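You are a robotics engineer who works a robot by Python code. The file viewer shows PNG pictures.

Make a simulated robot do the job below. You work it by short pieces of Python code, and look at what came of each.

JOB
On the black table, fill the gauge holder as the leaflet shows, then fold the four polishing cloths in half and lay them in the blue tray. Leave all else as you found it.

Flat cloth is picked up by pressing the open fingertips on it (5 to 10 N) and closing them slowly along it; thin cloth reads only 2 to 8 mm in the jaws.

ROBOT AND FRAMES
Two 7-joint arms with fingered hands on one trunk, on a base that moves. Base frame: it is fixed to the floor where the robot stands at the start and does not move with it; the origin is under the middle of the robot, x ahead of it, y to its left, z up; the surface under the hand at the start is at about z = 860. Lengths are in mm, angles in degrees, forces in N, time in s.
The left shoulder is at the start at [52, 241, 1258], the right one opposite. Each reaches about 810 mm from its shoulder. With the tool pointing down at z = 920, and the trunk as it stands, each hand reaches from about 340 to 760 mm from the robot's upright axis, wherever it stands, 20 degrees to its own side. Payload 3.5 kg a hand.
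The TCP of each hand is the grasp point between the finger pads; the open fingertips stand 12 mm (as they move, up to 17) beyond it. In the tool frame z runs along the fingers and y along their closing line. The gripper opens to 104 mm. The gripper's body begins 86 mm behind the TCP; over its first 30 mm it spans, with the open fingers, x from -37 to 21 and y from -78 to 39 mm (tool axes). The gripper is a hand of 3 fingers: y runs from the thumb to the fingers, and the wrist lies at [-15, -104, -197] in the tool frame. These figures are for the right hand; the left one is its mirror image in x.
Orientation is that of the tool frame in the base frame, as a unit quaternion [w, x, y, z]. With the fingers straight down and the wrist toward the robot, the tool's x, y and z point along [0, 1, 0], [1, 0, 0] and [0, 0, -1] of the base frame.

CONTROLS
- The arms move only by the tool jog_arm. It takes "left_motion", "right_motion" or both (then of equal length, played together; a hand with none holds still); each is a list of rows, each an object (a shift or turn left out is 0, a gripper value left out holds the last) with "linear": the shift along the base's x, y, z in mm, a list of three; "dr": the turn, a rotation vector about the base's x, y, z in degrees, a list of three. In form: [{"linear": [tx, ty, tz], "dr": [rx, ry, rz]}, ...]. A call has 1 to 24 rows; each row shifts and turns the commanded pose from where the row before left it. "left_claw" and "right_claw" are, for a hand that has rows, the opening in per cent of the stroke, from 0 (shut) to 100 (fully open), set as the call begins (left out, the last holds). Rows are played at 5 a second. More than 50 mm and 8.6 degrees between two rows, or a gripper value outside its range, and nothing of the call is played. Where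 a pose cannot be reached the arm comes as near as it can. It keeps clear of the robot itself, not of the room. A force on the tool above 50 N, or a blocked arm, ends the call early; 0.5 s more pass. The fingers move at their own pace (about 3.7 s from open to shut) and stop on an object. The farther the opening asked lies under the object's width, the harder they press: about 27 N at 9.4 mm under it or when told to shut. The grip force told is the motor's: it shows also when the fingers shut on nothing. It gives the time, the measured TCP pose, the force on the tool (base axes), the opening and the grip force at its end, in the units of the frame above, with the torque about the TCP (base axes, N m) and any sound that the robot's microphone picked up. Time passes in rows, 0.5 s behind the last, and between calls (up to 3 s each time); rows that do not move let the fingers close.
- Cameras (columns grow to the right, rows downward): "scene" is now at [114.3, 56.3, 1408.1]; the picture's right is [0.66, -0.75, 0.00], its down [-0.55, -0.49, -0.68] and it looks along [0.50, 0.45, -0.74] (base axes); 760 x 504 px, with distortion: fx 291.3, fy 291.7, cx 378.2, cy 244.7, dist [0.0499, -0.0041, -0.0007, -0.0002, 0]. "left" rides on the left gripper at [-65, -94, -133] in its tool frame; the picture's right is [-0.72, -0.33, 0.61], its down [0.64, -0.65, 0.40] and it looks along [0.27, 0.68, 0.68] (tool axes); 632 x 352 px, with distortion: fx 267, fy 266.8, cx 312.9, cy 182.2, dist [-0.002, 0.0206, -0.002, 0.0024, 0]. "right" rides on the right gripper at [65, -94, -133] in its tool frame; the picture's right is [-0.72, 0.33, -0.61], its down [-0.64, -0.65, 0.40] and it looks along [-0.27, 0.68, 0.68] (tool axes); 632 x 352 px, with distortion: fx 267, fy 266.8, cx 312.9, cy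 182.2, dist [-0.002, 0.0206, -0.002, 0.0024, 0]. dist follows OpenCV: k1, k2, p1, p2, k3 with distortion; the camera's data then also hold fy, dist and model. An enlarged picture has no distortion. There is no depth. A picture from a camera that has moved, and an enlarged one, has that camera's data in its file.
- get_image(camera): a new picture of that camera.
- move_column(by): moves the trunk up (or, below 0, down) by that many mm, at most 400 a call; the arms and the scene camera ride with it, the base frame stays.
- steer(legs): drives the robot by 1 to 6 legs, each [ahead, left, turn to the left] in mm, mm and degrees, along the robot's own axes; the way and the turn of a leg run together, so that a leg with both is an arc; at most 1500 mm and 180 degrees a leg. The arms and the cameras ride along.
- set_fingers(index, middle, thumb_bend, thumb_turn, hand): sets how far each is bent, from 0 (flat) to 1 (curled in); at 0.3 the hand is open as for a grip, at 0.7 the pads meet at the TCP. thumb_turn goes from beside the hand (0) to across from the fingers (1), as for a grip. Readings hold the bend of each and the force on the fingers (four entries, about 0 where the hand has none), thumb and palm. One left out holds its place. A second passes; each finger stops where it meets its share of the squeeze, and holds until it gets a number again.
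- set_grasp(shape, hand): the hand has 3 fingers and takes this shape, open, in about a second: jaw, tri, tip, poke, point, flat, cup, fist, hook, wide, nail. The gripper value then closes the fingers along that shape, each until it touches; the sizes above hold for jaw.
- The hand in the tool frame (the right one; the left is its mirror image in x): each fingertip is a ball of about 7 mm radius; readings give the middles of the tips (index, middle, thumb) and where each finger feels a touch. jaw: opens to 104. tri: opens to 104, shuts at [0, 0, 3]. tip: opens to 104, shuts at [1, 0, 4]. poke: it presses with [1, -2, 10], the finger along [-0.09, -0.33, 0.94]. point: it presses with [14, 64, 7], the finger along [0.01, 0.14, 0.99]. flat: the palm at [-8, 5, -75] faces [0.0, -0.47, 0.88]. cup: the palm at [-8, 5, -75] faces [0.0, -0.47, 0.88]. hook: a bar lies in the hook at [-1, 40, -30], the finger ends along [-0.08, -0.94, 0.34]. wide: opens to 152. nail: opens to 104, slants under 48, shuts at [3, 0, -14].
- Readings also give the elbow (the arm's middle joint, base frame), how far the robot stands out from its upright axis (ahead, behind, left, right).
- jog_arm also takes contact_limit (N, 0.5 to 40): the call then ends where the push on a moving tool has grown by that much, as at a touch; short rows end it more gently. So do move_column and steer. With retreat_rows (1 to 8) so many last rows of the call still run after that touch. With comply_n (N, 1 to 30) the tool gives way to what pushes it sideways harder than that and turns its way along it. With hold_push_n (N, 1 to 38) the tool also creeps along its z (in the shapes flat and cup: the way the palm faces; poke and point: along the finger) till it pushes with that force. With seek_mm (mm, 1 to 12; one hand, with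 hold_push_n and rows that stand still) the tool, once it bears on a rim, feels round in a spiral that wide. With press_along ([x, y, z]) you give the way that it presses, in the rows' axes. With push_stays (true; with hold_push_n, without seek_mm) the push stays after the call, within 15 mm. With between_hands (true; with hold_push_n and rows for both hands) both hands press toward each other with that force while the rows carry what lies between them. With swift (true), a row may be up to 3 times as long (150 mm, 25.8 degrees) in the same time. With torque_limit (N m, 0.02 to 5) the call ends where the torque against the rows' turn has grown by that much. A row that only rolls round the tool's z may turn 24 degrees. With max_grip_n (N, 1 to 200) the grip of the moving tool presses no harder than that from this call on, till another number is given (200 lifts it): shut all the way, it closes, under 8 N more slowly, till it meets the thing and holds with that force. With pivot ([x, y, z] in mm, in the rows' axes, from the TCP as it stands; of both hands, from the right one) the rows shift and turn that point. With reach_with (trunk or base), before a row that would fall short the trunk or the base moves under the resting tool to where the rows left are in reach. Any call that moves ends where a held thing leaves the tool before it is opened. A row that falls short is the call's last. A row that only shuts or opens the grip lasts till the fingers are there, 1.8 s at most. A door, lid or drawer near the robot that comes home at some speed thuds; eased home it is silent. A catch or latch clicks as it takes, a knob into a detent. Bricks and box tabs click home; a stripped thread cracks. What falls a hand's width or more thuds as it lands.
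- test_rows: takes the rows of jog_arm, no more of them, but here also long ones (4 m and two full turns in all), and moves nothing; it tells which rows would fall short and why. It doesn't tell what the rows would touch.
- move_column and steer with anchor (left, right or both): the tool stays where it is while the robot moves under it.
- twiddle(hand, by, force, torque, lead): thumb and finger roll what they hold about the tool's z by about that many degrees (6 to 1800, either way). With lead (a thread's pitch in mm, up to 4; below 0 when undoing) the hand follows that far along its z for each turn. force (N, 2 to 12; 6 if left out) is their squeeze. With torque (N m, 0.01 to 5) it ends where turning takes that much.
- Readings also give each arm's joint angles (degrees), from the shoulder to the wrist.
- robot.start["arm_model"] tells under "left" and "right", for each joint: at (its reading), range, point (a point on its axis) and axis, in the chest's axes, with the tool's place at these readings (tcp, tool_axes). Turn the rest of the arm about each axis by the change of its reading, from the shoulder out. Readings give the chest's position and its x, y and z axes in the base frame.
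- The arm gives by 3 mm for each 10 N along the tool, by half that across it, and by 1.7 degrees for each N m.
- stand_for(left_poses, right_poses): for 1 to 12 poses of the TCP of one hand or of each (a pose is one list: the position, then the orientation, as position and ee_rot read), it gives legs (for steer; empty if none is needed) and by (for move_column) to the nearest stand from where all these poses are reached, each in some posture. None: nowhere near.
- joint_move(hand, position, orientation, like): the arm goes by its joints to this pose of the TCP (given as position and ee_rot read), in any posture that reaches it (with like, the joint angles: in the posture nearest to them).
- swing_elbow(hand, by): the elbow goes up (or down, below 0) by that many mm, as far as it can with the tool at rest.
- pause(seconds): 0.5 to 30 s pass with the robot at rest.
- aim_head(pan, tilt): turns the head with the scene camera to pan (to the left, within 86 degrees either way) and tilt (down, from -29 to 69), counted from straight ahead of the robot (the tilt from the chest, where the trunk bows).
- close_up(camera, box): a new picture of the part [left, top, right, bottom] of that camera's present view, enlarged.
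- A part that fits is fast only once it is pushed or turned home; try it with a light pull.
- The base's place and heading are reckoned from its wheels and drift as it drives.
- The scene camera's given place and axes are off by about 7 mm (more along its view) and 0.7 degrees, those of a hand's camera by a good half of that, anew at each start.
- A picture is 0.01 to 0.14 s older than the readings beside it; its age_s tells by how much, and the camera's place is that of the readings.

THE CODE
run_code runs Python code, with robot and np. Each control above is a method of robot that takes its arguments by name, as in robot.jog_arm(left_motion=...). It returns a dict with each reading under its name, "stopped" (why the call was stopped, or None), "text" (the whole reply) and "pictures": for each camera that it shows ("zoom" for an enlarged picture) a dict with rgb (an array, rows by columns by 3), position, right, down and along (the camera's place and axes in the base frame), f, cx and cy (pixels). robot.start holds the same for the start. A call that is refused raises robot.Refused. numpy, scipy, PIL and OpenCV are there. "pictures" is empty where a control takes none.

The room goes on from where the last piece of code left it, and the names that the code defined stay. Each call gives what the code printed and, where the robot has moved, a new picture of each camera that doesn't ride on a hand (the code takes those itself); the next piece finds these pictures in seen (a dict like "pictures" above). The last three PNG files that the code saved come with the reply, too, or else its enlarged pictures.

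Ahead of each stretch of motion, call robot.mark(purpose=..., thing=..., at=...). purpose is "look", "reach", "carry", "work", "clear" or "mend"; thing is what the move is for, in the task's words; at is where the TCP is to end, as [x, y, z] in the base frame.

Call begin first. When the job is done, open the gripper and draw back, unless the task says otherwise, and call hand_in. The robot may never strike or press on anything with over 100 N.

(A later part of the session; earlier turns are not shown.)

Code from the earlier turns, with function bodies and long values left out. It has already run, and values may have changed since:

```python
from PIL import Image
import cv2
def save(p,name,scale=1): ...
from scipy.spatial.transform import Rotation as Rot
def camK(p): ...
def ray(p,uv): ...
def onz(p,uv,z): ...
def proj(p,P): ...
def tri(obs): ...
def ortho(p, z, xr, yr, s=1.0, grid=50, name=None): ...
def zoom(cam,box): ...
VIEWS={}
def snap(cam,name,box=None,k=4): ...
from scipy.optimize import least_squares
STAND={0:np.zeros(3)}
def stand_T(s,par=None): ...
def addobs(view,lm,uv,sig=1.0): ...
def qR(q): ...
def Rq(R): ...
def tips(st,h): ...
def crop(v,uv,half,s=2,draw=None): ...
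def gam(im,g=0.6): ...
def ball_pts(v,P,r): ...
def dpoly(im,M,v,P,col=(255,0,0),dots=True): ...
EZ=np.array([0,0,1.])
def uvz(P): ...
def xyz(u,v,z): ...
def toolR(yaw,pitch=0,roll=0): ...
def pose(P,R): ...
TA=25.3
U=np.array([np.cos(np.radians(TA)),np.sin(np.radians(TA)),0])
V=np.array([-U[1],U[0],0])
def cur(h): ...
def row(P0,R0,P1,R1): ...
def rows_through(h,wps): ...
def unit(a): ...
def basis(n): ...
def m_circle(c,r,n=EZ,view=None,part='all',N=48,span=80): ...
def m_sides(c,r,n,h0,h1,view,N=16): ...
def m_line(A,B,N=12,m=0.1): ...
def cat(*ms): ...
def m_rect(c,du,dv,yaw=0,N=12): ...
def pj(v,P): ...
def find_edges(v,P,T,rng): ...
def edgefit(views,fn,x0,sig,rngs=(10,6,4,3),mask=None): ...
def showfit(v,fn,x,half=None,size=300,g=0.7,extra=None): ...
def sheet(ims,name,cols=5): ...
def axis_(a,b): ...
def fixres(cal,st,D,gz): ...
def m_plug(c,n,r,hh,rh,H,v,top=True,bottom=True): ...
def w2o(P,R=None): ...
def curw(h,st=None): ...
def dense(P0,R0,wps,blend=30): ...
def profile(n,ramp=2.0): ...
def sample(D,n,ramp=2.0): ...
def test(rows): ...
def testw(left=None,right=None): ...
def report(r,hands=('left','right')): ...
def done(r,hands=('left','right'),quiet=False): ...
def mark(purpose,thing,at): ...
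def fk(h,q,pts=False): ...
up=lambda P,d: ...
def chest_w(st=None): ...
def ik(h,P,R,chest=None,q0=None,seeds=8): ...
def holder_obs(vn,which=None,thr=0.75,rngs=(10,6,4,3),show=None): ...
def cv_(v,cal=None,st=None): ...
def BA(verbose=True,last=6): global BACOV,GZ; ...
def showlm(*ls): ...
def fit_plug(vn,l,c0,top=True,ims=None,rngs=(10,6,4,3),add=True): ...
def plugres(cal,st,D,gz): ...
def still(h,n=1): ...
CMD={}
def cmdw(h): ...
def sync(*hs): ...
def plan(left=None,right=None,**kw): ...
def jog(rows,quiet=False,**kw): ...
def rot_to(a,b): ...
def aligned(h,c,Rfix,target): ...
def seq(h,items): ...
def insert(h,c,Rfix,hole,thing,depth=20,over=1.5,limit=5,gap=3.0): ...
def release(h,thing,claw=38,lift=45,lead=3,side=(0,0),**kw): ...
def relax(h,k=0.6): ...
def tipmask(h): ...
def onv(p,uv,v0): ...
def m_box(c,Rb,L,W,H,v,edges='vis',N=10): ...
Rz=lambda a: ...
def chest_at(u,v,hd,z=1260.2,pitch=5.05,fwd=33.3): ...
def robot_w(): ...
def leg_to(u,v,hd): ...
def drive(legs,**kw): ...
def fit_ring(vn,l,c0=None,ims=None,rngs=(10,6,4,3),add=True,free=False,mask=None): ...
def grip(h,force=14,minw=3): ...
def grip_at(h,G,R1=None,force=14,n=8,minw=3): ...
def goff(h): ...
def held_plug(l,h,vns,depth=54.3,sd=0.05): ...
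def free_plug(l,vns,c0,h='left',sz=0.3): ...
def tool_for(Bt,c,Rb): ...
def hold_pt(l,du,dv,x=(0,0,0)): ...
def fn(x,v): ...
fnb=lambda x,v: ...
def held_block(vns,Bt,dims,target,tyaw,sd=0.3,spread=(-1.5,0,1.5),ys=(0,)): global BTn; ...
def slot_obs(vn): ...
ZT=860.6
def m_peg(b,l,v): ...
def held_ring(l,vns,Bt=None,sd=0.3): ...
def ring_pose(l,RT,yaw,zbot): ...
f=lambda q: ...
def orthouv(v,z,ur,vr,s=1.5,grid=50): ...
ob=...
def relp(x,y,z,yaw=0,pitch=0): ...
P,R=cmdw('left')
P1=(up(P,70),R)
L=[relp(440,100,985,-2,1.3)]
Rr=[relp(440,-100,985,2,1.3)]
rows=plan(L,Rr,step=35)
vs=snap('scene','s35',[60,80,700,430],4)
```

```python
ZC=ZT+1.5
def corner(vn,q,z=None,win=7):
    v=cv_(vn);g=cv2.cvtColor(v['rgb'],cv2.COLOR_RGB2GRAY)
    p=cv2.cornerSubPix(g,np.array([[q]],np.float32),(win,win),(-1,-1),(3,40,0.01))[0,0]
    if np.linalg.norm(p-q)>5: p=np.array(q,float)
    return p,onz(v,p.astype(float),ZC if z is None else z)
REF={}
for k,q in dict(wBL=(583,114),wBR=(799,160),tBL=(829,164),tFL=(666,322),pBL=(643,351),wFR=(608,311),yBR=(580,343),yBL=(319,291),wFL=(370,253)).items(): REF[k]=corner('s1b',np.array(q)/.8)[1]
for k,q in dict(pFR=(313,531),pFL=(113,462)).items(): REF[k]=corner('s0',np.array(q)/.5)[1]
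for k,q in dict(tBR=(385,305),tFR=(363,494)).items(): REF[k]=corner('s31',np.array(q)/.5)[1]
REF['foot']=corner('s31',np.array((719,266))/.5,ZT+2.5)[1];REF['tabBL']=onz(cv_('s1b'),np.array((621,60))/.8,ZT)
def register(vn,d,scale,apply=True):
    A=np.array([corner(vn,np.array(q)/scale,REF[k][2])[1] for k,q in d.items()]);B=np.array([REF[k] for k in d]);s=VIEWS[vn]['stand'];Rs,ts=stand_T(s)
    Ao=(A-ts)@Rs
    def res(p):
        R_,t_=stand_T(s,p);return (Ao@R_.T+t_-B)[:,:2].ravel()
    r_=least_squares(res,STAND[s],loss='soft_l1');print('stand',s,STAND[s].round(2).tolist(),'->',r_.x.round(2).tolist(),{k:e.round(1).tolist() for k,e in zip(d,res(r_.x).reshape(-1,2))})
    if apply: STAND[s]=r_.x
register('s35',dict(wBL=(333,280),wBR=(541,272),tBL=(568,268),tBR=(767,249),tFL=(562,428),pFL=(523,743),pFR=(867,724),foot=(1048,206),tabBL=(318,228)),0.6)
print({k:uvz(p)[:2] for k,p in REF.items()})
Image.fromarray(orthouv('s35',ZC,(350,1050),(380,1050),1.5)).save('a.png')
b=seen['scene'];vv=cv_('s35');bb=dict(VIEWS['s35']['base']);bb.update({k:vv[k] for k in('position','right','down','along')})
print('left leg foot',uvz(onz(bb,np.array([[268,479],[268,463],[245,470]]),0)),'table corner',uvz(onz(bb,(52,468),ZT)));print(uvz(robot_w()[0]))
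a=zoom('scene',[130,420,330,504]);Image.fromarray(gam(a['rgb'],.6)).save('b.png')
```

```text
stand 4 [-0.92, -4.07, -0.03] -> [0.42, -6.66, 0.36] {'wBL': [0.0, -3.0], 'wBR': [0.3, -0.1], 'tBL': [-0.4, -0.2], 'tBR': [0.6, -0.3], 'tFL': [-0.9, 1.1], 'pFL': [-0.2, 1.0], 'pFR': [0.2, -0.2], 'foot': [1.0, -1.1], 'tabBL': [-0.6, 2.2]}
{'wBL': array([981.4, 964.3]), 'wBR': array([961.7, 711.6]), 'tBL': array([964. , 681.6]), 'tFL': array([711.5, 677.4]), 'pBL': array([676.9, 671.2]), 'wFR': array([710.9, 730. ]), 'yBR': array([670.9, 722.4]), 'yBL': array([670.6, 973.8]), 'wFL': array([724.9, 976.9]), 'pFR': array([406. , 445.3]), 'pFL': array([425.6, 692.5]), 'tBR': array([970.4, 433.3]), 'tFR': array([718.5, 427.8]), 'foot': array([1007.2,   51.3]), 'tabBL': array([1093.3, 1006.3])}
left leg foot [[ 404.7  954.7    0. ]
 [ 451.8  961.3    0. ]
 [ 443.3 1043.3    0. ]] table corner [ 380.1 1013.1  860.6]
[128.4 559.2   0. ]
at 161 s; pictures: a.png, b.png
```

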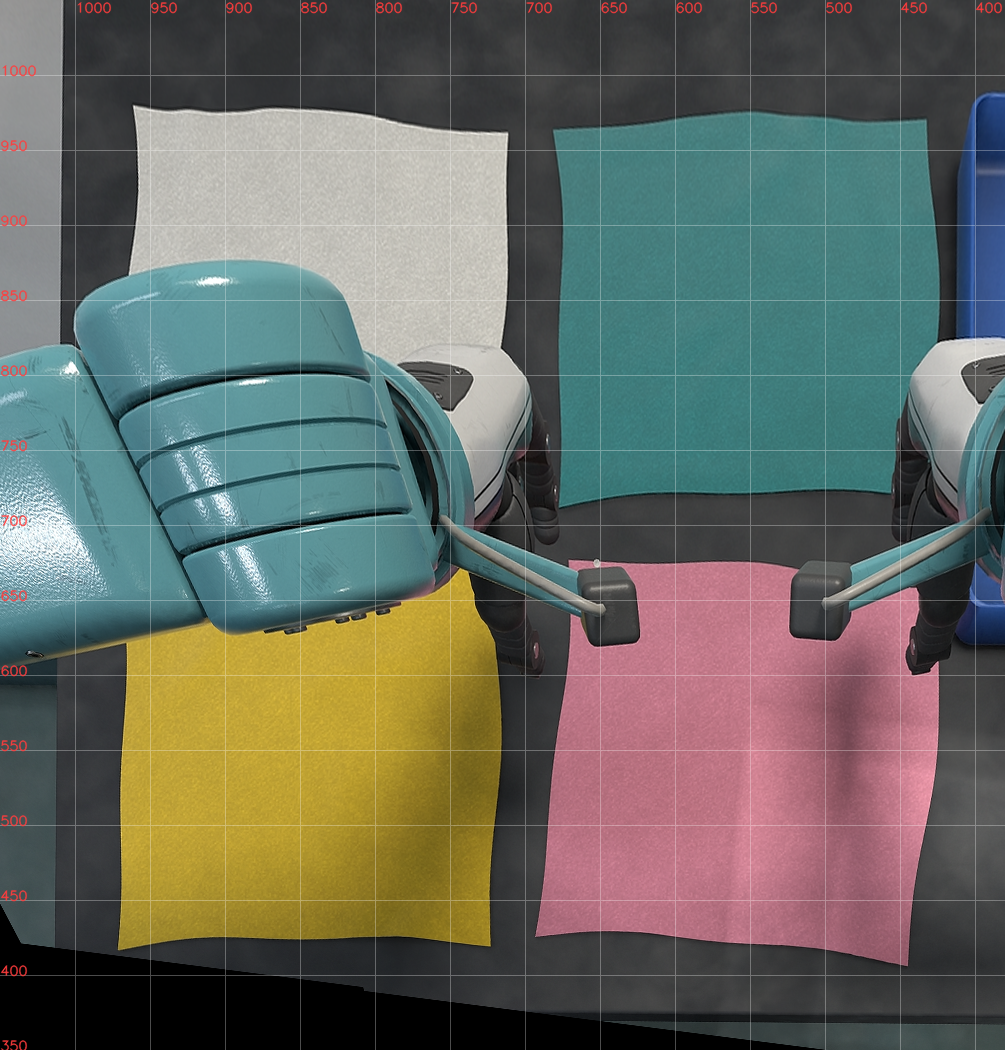

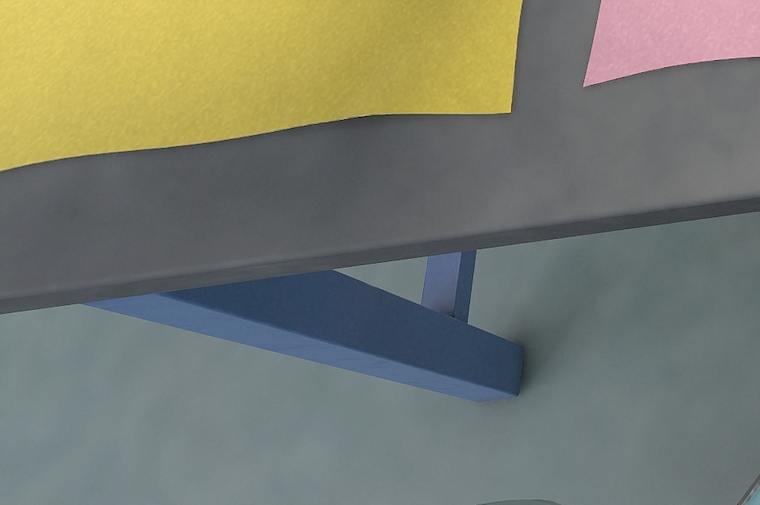

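```python
def pinch_poses(Lp,Rp,z,toe=2,pitch=1.3):
    Lp=np.array(Lp,float);Rp=np.array(Rp,float);d=Lp-Rp;yaw=TA+np.degrees(np.arctan2(-d[0],d[1]))
    RL=toolR(yaw-toe,pitch);RR=toolR(yaw+toe,pitch)
    return (xyz(*Lp,z)-RL@[1.2,-0.5,0],RL),(xyz(*Rp,z)-RR@[-1.2,-0.5,0],RR)
def both_still(n): return {**still('left',n),**still('right',n)}
gl,gr=pinch_poses((550,653),(534,455),877)
rows=plan([(up(gl[0],40),gl[1],25),gl],[(up(gr[0],40),gr[1],25),gr],step=28);print(len(rows['left_motion']),test(rows))
mark('reach','pink polishing cloth',up(gl[0],-4))
r=jog(rows)
r=jog(both_still(3),hold_push_n=7,max_grip_n=20)
print(r['text'][:1500])
a=zoom('left',[200,130,480,350]);b=zoom('right',[152,130,432,350]);c_=zoom('scene',[260,240,470,410])
```

```text
6 every row is in reach
t 162.8 stopped: None
  left P [219.3 824.6 876.9] uvz [550.6 651.8 876.9] yaw/pitch/roll [18.7  1.3  0.1] F [0.4, 0.0, 0.7] w 51.1 grip 0.0 ff [0.0, 0.1, 0.0, 0.1, 0.1, 0.0]
     q [56.9, 35.3, -86.4, 118.8, 16.1, -80.3, 79.8] elbow [-56.0, 1031.0, 1096.0]
  right P [288.3 640.7 876.5] uvz [534.5 456.  876.5] yaw/pitch/roll [22.8  1.1  0. ] F [-0.4, 0.3, 0.2] w 52.6 grip 0.1 ff [0.0, 0.0, 0.0, 0.0, 0.1, 0.0]
     q [69.6, 34.2, -102.8, 122.2, 19.2, -85.6, 101.4] elbow [304.0, 340.0, 1137.0]
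  extra {"left joints allow a turn about the tool's z of": [60.0, -100.0], "right joints allow a turn about the tool's z of": [80.0, -80.0]}
t 163.9 stopped: None
  left P [219.4 824.5 872.4] uvz [550.7 651.6 872.4] yaw/pitch/roll [18.7  1.2  0.1] F [-0.7, -0.5, 8.6] w 52.0 grip 0.1 ff [0.0, 0.0, 0.0, 0.0, 0.7, 0.1]
     q [56.4, 35.1, -86.5, 117.9, 15.8, -79.6, 79.7] elbow [-56.0, 1030.0, 1094.0]
  right P [288.1 641.3 872.7] uvz [534.5 456.7 872.7] yaw/pitch/roll [22.8  1.   0.2] F [-0.2, 0.0, 8.7] w 52.4 grip 0.1 ff [0.1, 0.0, 0.0, 0.1, 0.0, 0.1]
     q [69.1, 34.1, -102.8, 121.3, 19.0, -85.0, 101.3] elbow [303.0, 340.0, 1135.0]
  extra {'left_mean force': [0.19, -0.42, 3.71], 'left_touch': [None, None, [-2.0, -39.6, 12.2]], 'right_mean force': [-0.29, 0.14, 4.28], "left joints allow a turn about the tool's z of": [60.0, -50.0], "right joints allow a turn about the tool's z of": [80.0, -80.0]}
   sync left [-0.3 -0.   4.6]
   sync right [ 0.2 -0.4  4.3]
t: 163.9
left_position: [220.6, 829.0, 872.4]
left_ee_rot: [0.005, 0.585, 0.811, 0.009]
left_wrist_force: [-0.7, -0.5, 8.6]
left_mean force: [0.19, -0.42, 3.71]
left_wrist_torque: [0.04, 0.36, 0.05]
left_width: 52.0
left_gripper_force: 0.1
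left_shape: jaw
left_bend: [0.5, 0.5, 0.5, 1.0]
left_finger forces: [0.0, 0.0, 0.0, 0.0, 0.7, 0.1]
left_fingertips: [[-6.8, 32.3, 3.6], [10.8, 32.6, 3.7], [1.0, -33.8, 3.1]]
left_touch: [-, -, [-2.0, -39.6, 12.2]]
left_joint angles: [56.4, 35.1, -86.5, 117.9, 15.8, -79.6, 79.7]
left_elbow: [-56.0, 1030.0, 1094.0]
right_position: [288.2, 645.4, 872.7]
right_ee_rot: [0.003, 0.556, 0.831, 0.008]
right_wrist_force: [-0.2, 0.0, 8.7]
right_mean force: [-0.29, 0.14, 4.28]
right_wrist_torque: [-0.19, 0.29, -0.02]
right_width: 52.4
right_gripper_force: 0.1
right_shape: jaw
right_bend: [0.5, 0.5, 0.5, 1.0]
right_finger forces: [0.1, 0.0, 0.0, 0.1, 0.0, 0.1]
right_fingertips: [[5.5, 32.0, 3.6], [-11.4, 32.8, 3.7], [0.1, -33.1, 2.8]]
right_joint angles: [69.1, 34.1, -102.8, 121.3, 19.0, -85.0, 101.3]
right_elbow: [303.0, 340.0, 1135.0]
left joints allow a turn about the tool's z of: [60.0, -50.0]
right joints allow a turn about the tool's z of: [80.0, -80.0]
trunk travel left (down, up): [-354.0, 401.0]
robot x, y, heading: [-123.3, 567.1, 25.4]
stands out: [490.0, 240.0, 450.0, 450.0]
chest position: [-94.5, 579.3, 1259.0]
chest axes: [[0.9, 0.4269, -0.0881], [-0.4286, 0.9035, 0.0], [0.0796, 0.0377, 0.9961]]
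head pan, tilt: [-8.1, 48.1]
at 164 s; pictures: scene, 727_zoom.png, 728_zoom.png, 729_zoom.png
```

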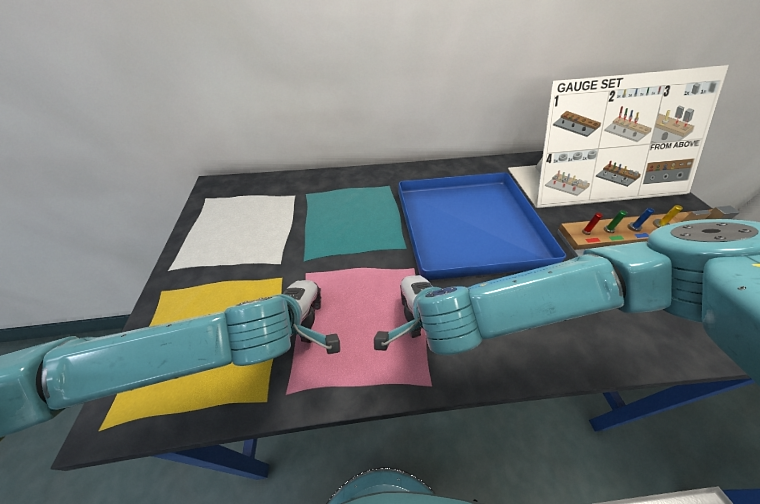

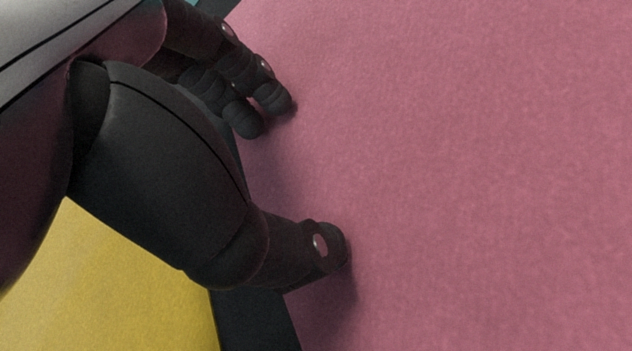

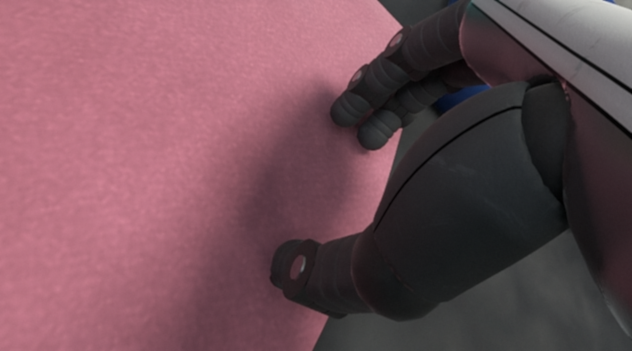

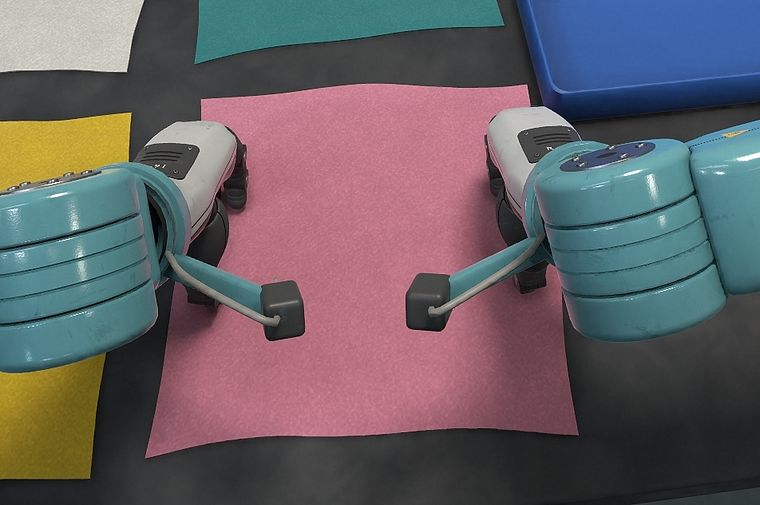

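```python
def turn_rows(h,dp,n=2,pad=1):
    P,R=CMD[h];ax=R[:,0]*dp/n
    return {h+'_motion':[{'linear':[0,0,0],'dr':[float(a) for a in ax]}]*n+still(h,pad)[h+'_motion']}
def cop(r):
    for h in('left','right'):
        P,R=cur(h);F=R.T@np.array(r[h+'_wrist_force']);T=R.T@np.array(r[h+'_wrist_torque']);print(h,'F tool',F,'T tool',T.round(2).tolist(),'centre of push x,y',np.round([-T[1]/F[2]*1000,T[0]/F[2]*1000],0))
cop(r)
mark('work','pink polishing cloth',curw('left')[0])
r=jog({**turn_rows('left',2.2),**turn_rows('right',2.0)},hold_push_n=7);cop(r)
```

```text
left F tool [-0.2 -0.6 -8.6] T tool [0.33, 0.15, -0.05] centre of push x,y [ 18. -38.]
right F tool [ 0.1 -0.  -8.7] T tool [0.34, -0.07, 0.02] centre of push x,y [ -8. -39.]
t 165.0 stopped: None
  left P [220.  824.4 872.5] uvz [551.2 651.3 872.5] yaw/pitch/roll [18.7 -0.1  0.2] F [0.0, -1.2, 7.4] w 51.7 grip 0.2 ff [0.0, 0.0, 0.1, 0.0, 0.1, 0.0]
     q [56.9, 34.8, -86.0, 117.3, 17.9, -79.7, 78.7] elbow [-54.0, 1029.0, 1095.0]
  right P [288.8 641.4 872.3] uvz [535.2 456.4 872.3] yaw/pitch/roll [22.9 -0.1 -0.1] F [-1.0, 0.4, 5.1] w 51.7 grip 0.1 ff [0.0, 0.0, 0.0, 0.0, 0.1, 0.0]
     q [69.4, 34.0, -102.3, 120.8, 20.6, -84.6, 100.4] elbow [304.0, 341.0, 1136.1]
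  extra {"left joints allow a turn about the tool's z of": [60.0, -100.0], "right joints allow a turn about the tool's z of": [90.0, -70.0]}
   sync left [-0.6  0.1 -0.1]
   sync right [-0.7 -0.1  0.4]
left F tool [-1.1 -0.4 -7.4] T tool [-0.22, 0.13, -0.03] centre of push x,y [17. 30.]
right F tool [ 0.7 -0.8 -5.1] T tool [-0.29, 0.03, -0.06] centre of push x,y [ 6. 58.]
at 165 s; pictures: scene
```

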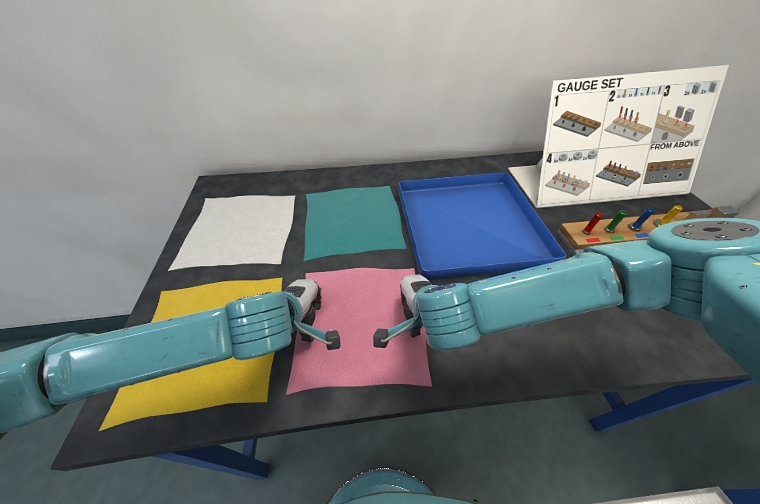

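```python
r=jog({**turn_rows('left',-1.2,1,2),**turn_rows('right',-1.15,1,2)},hold_push_n=9);cop(r)
```

```text
t 165.9 stopped: None
  left P [219.7 824.  872.2] uvz [550.7 651.1 872.2] yaw/pitch/roll [18.7  0.6  0.1] F [-0.7, 0.0, 8.7] w 51.8 grip 0.1 ff [0.1, 0.0, 0.0, 0.1, 1.0, 0.0]
     q [56.6, 34.9, -86.2, 117.6, 16.7, -79.7, 79.2] elbow [-55.0, 1029.0, 1094.0]
  right P [288.5 641.6 872.1] uvz [535.  456.8 872.1] yaw/pitch/roll [22.6  0.3  0.1] F [-1.0, 0.1, 7.9] w 51.8 grip 0.0 ff [0.0, 0.0, 0.1, 0.0, 0.1, 0.0]
     q [69.0, 33.9, -102.3, 120.9, 19.8, -84.9, 100.9] elbow [303.0, 341.0, 1135.0]
  extra {'left_mean force': [-0.52, -0.35, 8.54], 'left_touch': [None, None, [-3.4, -38.0, 11.5]], 'right_mean force': [-0.42, -0.15, 9.52], "left joints allow a turn about the tool's z of": [60.0, -50.0], "right joints allow a turn about the tool's z of": [80.0, -70.0]}
   sync left [0.3 0.4 0.3]
   sync right [ 0.3 -0.2  0.2]
left F tool [ 0.2 -0.6 -8.7] T tool [0.13, 0.06, -0.1] centre of push x,y [  7. -15.]
right F tool [ 0.5 -0.8 -7.9] T tool [0.03, -0.01, 0.02] centre of push x,y [-1. -3.]
at 166 s; pictures: scene
```

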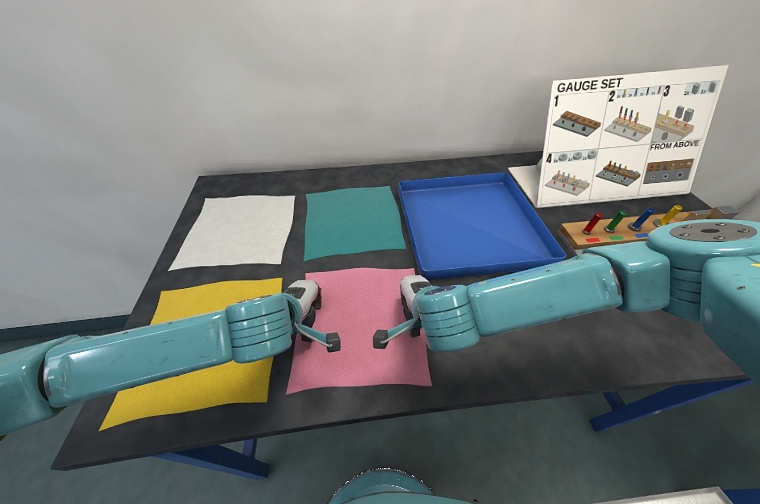

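```python
r=jog(both_still(11),left_claw=0,right_claw=0,hold_push_n=8,max_grip_n=20);cop(r);print(r['left_fingertips'],r['right_fingertips'])
a=zoom('left',[200,100,560,352]);b=zoom('right',[72,100,432,352]);c_=zoom('scene',[260,240,470,410])
```

```text
t 170.5 stopped: None
  left P [220.6 825.3 871.5] uvz [552.1 651.9 871.5] yaw/pitch/roll [18.7  0.9 -0.1] F [2.2, 1.5, 8.4] w 0.0 grip 20.4 ff [0.1, 0.0, 0.1, 0.1, 0.0, 0.0]
     q [56.3, 35.0, -86.0, 117.5, 16.3, -79.4, 79.2] elbow [-56.0, 1029.0, 1093.0]
  right P [288.3 642.9 870.4] uvz [535.4 458.  870.4] yaw/pitch/roll [22.8  0.6  0.1] F [-0.5, 2.7, 5.6] w 4.1 grip 19.7 ff [0.0, 0.1, 0.0, 0.0, 0.0, 0.0]
     q [68.7, 33.7, -102.5, 120.7, 19.1, -84.9, 101.0] elbow [302.0, 342.0, 1133.0]
  extra {'left_mean force': [2.32, 1.12, 8.73], 'right_mean force': [-0.79, 2.56, 8.39], "left joints allow a turn about the tool's z of": [60.0, -50.0], "right joints allow a turn about the tool's z of": [80.0, -70.0]}
   sync left [-0.9 -1.3  0.7]
   sync right [ 0.2 -1.3  1.7]
left F tool [ 0.7  2.7 -8.4] T tool [-0.06, -0.01, -0.01] centre of push x,y [-1.  7.]
right F tool [ 2.7  0.6 -5.6] T tool [0.0, -0.03, 0.02] centre of push x,y [-6. -0.]
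[[-5.8, 2.3, 2.5], [8.9, -3.3, 2.9], [-1.3, -5.3, 0.8]] [[4.9, -3.0, 1.6], [-10.7, 8.3, 2.6], [-3.3, -5.9, -0.1]]
at 171 s; pictures: scene, 736_zoom.png, 737_zoom.png, 738_zoom.png
```

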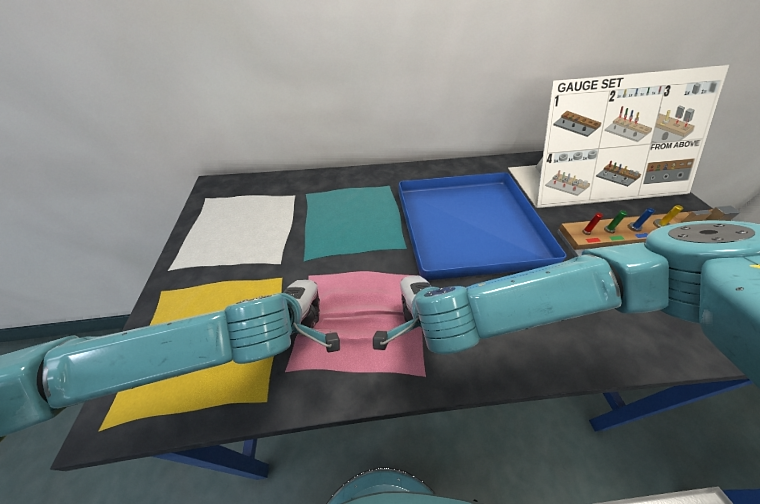

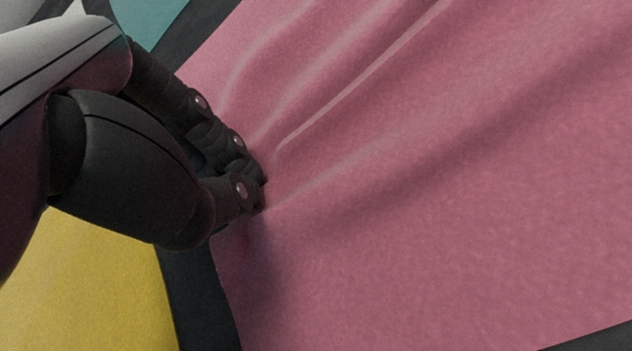

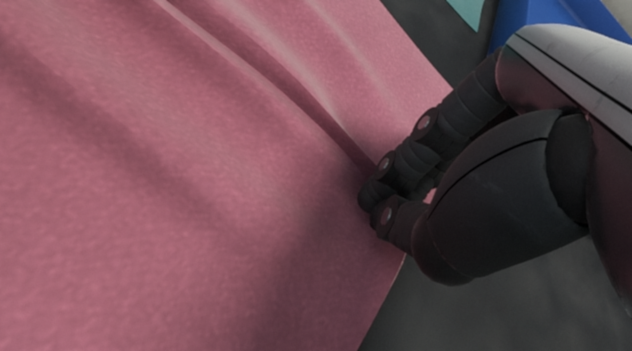

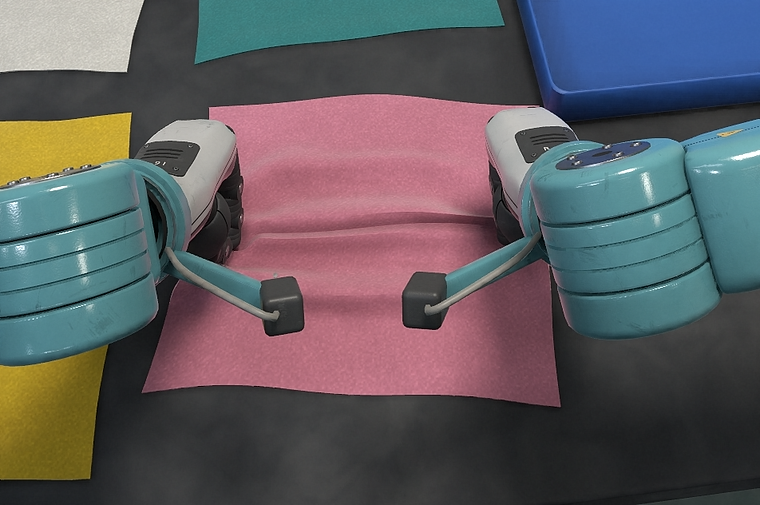

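```python
vs=snap('scene','s36',[260,240,470,410],5);im=orthouv('s36',ZC,(380,720),(380,740),3)
for h in('left','right'):
    q=uvz(curw(h)[0]);cv2.drawMarker(im,(int((740-q[1])*3),int((720-q[0])*3)),(0,255,0))
Image.fromarray(im).save('a.png')
a=zoom('left',[290,195,400,265]);b=zoom('right',[232,195,342,265]);Image.fromarray(gam(a['rgb'],.55)).save('b.png');Image.fromarray(gam(b['rgb'],.55)).save('c.png')
```

```text
at 171 s; pictures: a.png, b.png, c.png
```

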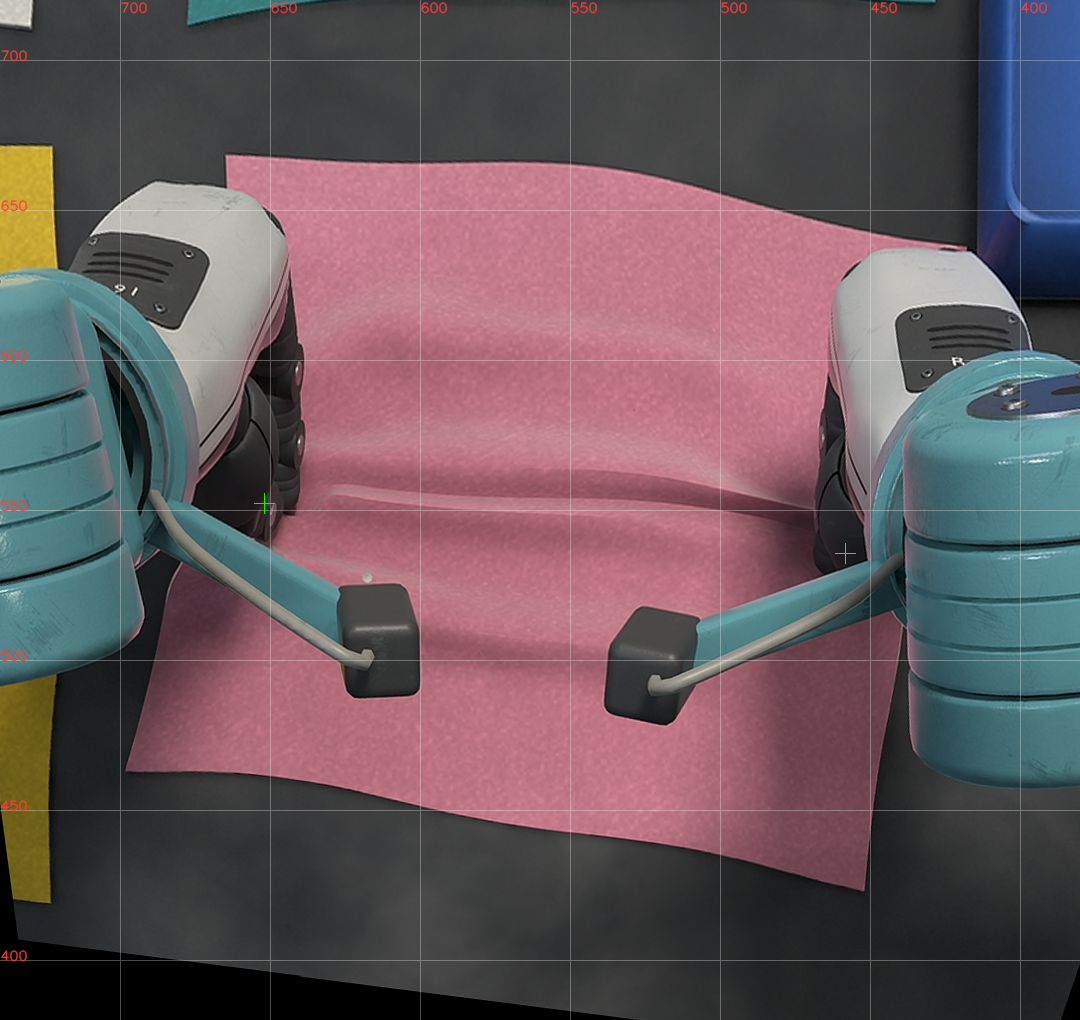

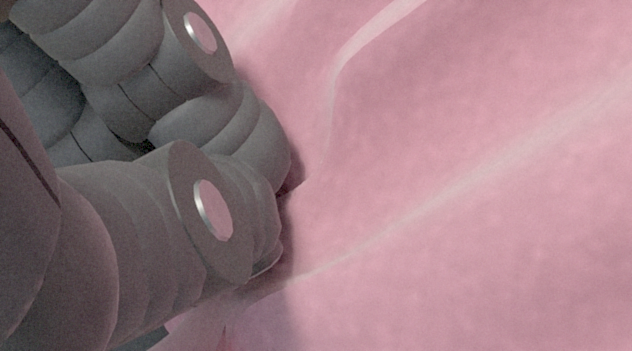

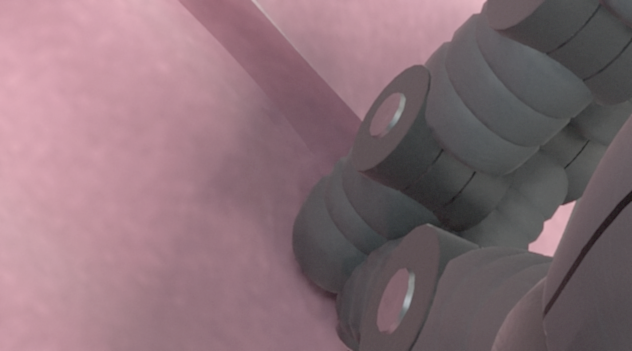

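```python
def lift_rows(d,n,du=0):
    return plan([(up(cmdw('left')[0],d)+U*du,cmdw('left')[1])],[(up(cmdw('right')[0],d)+U*du,cmdw('right')[1])],n=n,ramp=1.2)
mark('work','pink polishing cloth',up(curw('left')[0],130))
r=jog(lift_rows(28,4));print(r['left_fingertips'],r['right_fingertips'])
a=zoom('left',[250,150,460,320]);b=zoom('right',[172,150,382,320]);c_=zoom('scene',[260,240,470,410])
```

```text
t 171.9 stopped: None
  left P [218.8 824.5 895.1] uvz [550.1 651.9 895.1] yaw/pitch/roll [18.7  0.4  0.2] F [-0.1, -0.2, -0.4] w 0.0 grip 20.4 ff [0.0, 0.1, 0.1, 0.0, 0.0, 0.0]
     q [58.1, 35.5, -84.1, 120.8, 19.6, -82.9, 78.1] elbow [-53.0, 1033.0, 1101.0]
  right P [288.1 640.7 894.6] uvz [534.3 456.1 894.6] yaw/pitch/roll [22.6  0.4  0. ] F [0.0, 0.1, -0.1] w 3.8 grip 19.7 ff [0.1, 0.1, 0.0, 0.1, 0.0, 0.1]
     q [70.6, 34.8, -100.2, 124.2, 22.3, -87.8, 99.8] elbow [306.0, 339.0, 1143.0]
  extra {"left joints allow a turn about the tool's z of": [230.0, -100.0], "right joints allow a turn about the tool's z of": [80.0, -70.0]}
   sync left [1.8 0.8 4.4]
   sync right [0.2 2.2 3.8]
[[-5.8, 2.3, 2.5], [8.9, -3.3, 2.9], [-1.3, -5.3, 0.8]] [[4.9, -3.0, 1.6], [-10.7, 8.3, 2.6], [-3.9, -6.2, 0.7]]
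at 172 s; pictures: scene, 748_zoom.png, 749_zoom.png, 750_zoom.png
```

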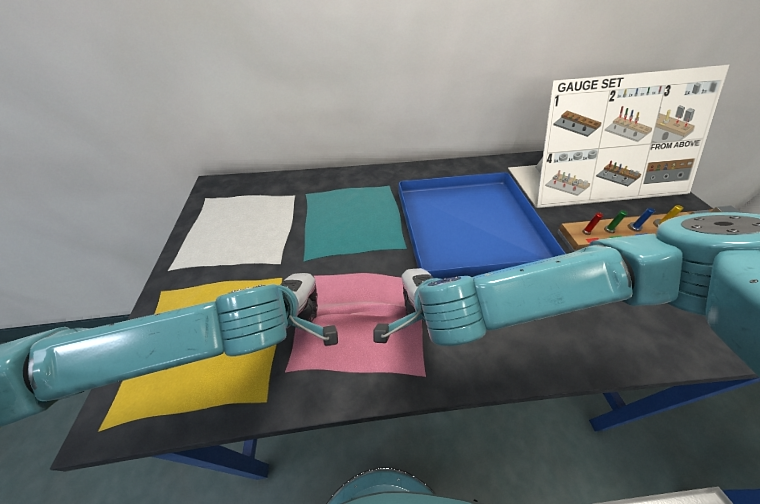

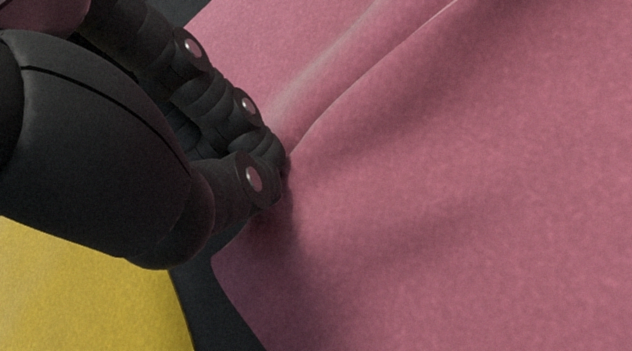

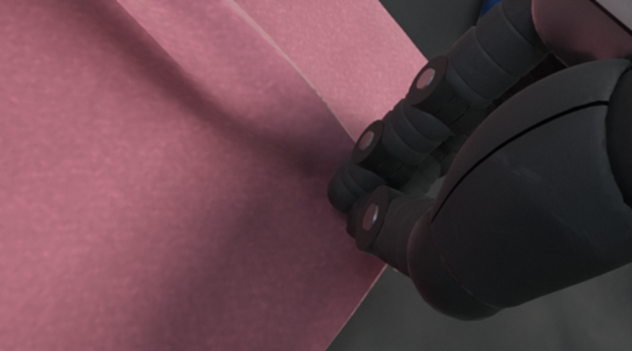

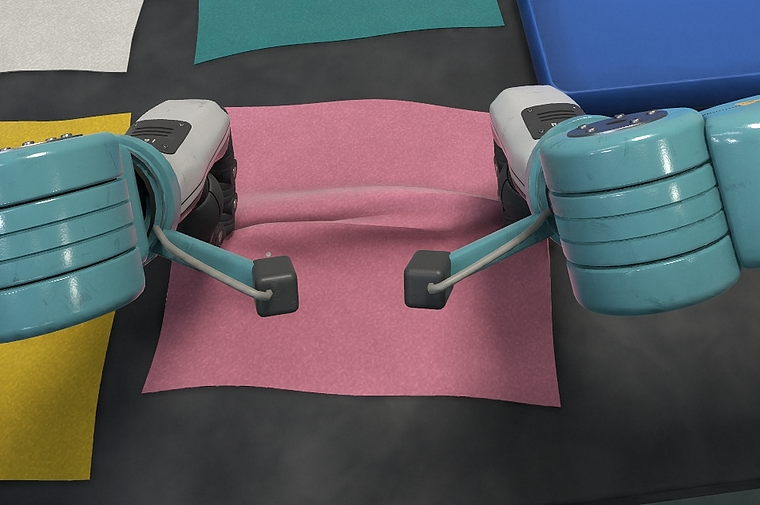

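```python
rows=lift_rows(145,11,6);print(test(rows))
r=jog(rows);print(r['left_fingertips'],r['right_fingertips'])
vl=snap('left','l37',None,2);vr=snap('right','r37',None,2);vs=snap('scene','s37',[240,200,490,410],4)
save(vl,'a.png');save(vr,'b.png');save(vs,'c.png')
```

```text
every row is in reach
t 174.7 stopped: None
  left P [ 223.6  827.5 1040.4] uvz [ 555.8  652.6 1040.4] yaw/pitch/roll [18.7  0.4  0.2] F [0.3, -0.8, 0.1] w 0.0 grip 19.8 ff [0.0, 0.0, 0.1, 0.0, 0.0, 0.1]
     q [72.7, 34.3, -70.8, 129.7, 41.6, -99.2, 75.0] elbow [-18.0, 1045.0, 1165.0]
  right P [ 293.6  643.6 1040.7] uvz [ 540.5  456.4 1040.7] yaw/pitch/roll [22.6  0.5  0.1] F [0.4, 0.5, -0.5] w 3.8 grip 20.0 ff [0.0, 0.0, 0.1, 0.0, 0.0, 0.0]
     q [86.4, 35.7, -85.7, 133.4, 46.9, -99.7, 95.6] elbow [327.0, 344.0, 1219.0]
  extra {"left joints allow a turn about the tool's z of": [240.0, -90.0], "right joints allow a turn about the tool's z of": [80.0, -250.0]}
[[-5.8, 2.3, 2.5], [8.9, -3.3, 2.9], [-0.6, -4.5, 1.1]] [[4.9, -3.0, 1.6], [-10.7, 8.3, 2.6], [-3.9, -6.2, 0.7]]
at 176 s; pictures: scene, a.png, b.png, c.png
```

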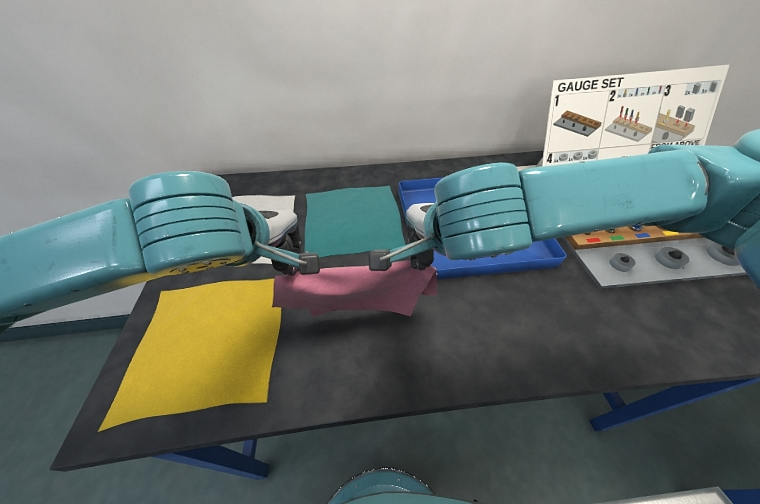

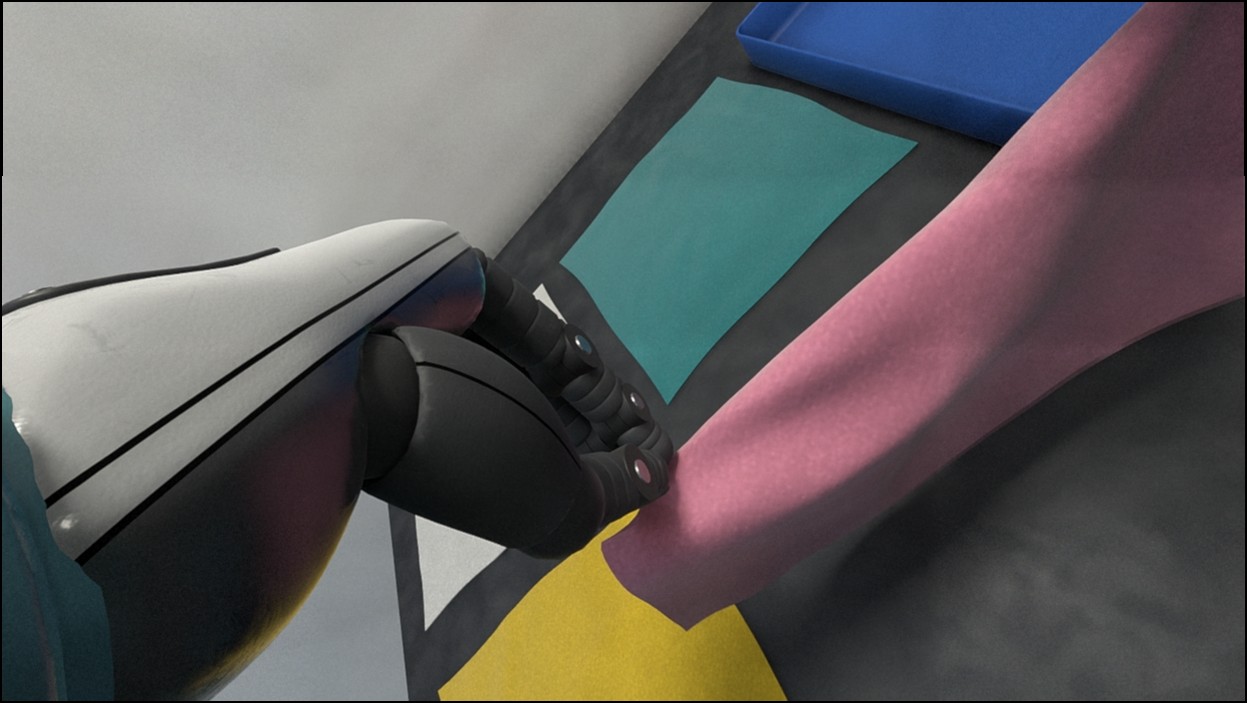

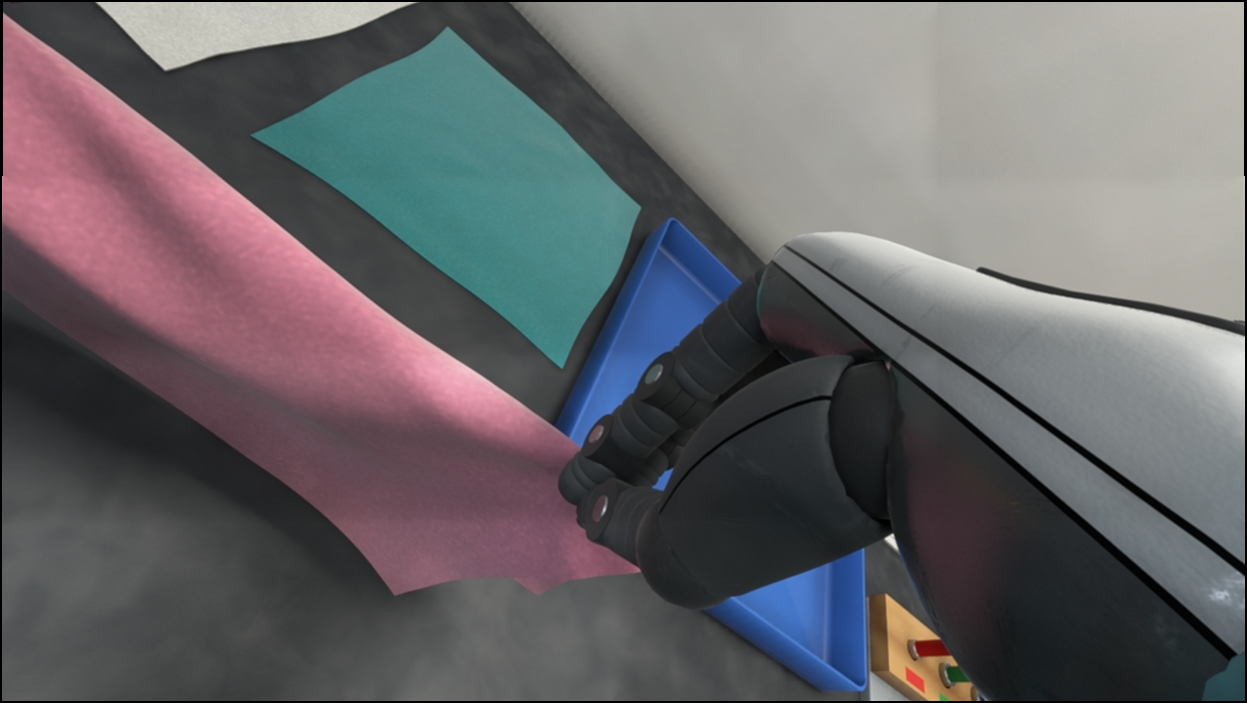

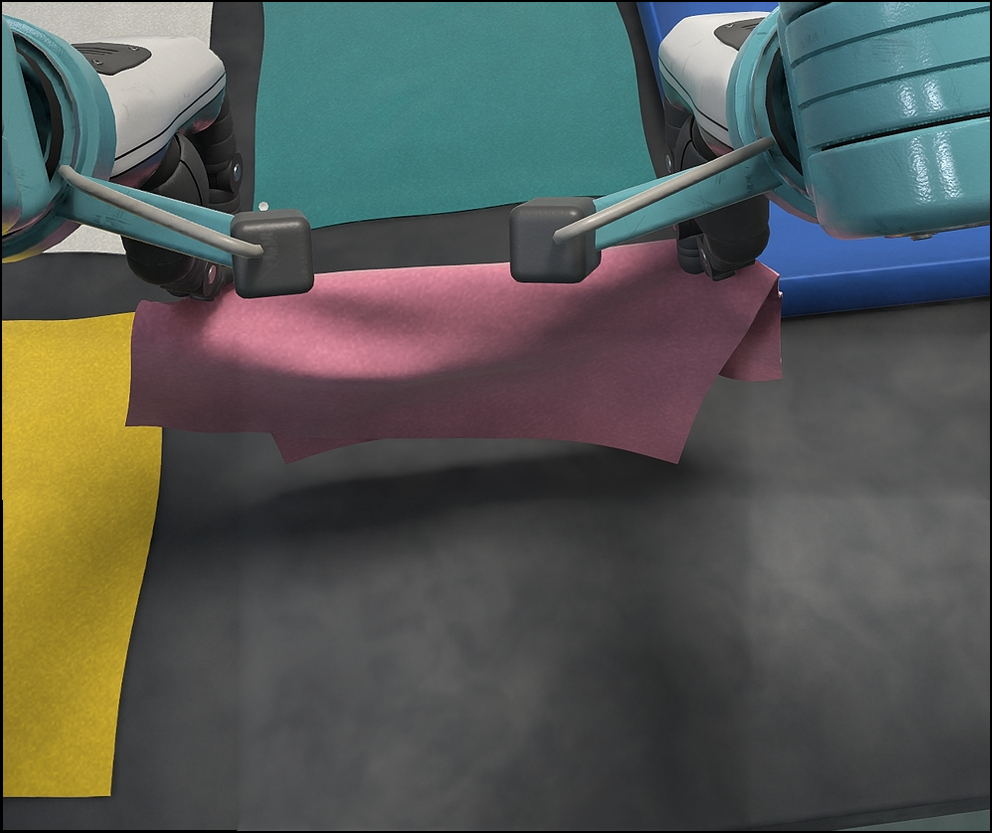

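```python
S_,L_,R_=cv_('s37'),cv_('l37'),cv_('r37')
for nm,ob in(('near-left',[(S_,(125,425)),(L_,(688,630))]),('near-right',[(S_,(679,463)),(R_,(395,596))]),('far-right',[(S_,(781,379)),(R_,(538,595))]),('left fold end',[(S_,(140,301)),(L_,(603,541))])):
    X,e=tri(ob);print(nm,uvz(X),e)
c_,d_=ray(S_,(286,463))
for u_ in(540,555,570): X=c_+d_[0]*((u_-c_@U)/(d_[0]@U));print('far-left at u',uvz(X))
```

```text
near-left [538.8 703.2 958.9] [0.4, 0.4]
near-right [517.8 461.5 905.6] [0.2, 0.2]
far-right [538.7 411.3 936.3] [0.7, 0.7]
left fold end [ 547.4  678.3 1034.3] [0.1, 0.1]
far-left at u [540.  643.9 908.4]
far-left at u [555.  648.9 881.3]
far-left at u [570.  653.9 854.1]
at 176 s; pictures: none, as the robot has not moved
```

```python
def two(path,pitches=None,**kw):
    "path: (du,dv,z,extra pitch) from the present commanded poses of both hands"
    W={}
    for h in('left','right'):
        P,R=cmdw(h);W[h]=[]
        for w in path:
            Q=P+U*w[0]+V*w[1];Q[2]=w[2];dp=w[3] if len(w)>3 else 0
            W[h].append((Q,Rot.from_rotvec(-V*np.radians(dp)).as_matrix()@R)+((w[4],) if len(w)>4 else()))
    return plan(W['left'],W['right'],**kw)
rows=two([(42,-15,1012),(30,-15,990),(-30,-15,935),(-78,-15,888),(-98,-15,878)],step=16);print(len(rows['left_motion']),test(rows))
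mark('mend','pink polishing cloth',xyz(458,637,878))
r=jog(rows)
vs=snap('scene','s38',[240,250,490,430],4);save(vs,'c.png')
a=zoom('left',[200,60,632,352]);b=zoom('right',[0,60,432,352]);save(a,'a.png');save(b,'b.png')
```

```text
18 every row is in reach
t 180.0 stopped: None
  left P [142.3 772.  878.8] uvz [458.6 637.1 878.8] yaw/pitch/roll [18.7  0.3  0.1] F [1.4, -0.2, 0.3] w 0.0 grip 19.8 ff [0.0, 0.1, 0.1, 0.1, 0.1, 0.0]
     q [50.9, 33.6, -92.0, 132.3, 7.4, -94.2, 87.1] elbow [-68.0, 1017.0, 1071.0]
  right P [211.2 588.3 879. ] uvz [442.3 441.6 879. ] yaw/pitch/roll [22.8  0.4  0. ] F [-0.3, 0.5, -0.2] w 3.8 grip 20.3 ff [0.0, 0.0, 0.1, 0.0, 0.0, 0.0]
     q [62.3, 36.9, -107.1, 137.6, 9.6, -98.9, 107.4] elbow [287.0, 318.0, 1111.0]
  extra {"left joints allow a turn about the tool's z of": [80.0, -70.0], "right joints allow a turn about the tool's z of": [20.0, -90.0]}
at 180 s; pictures: scene, c.png, a.png, b.png
```

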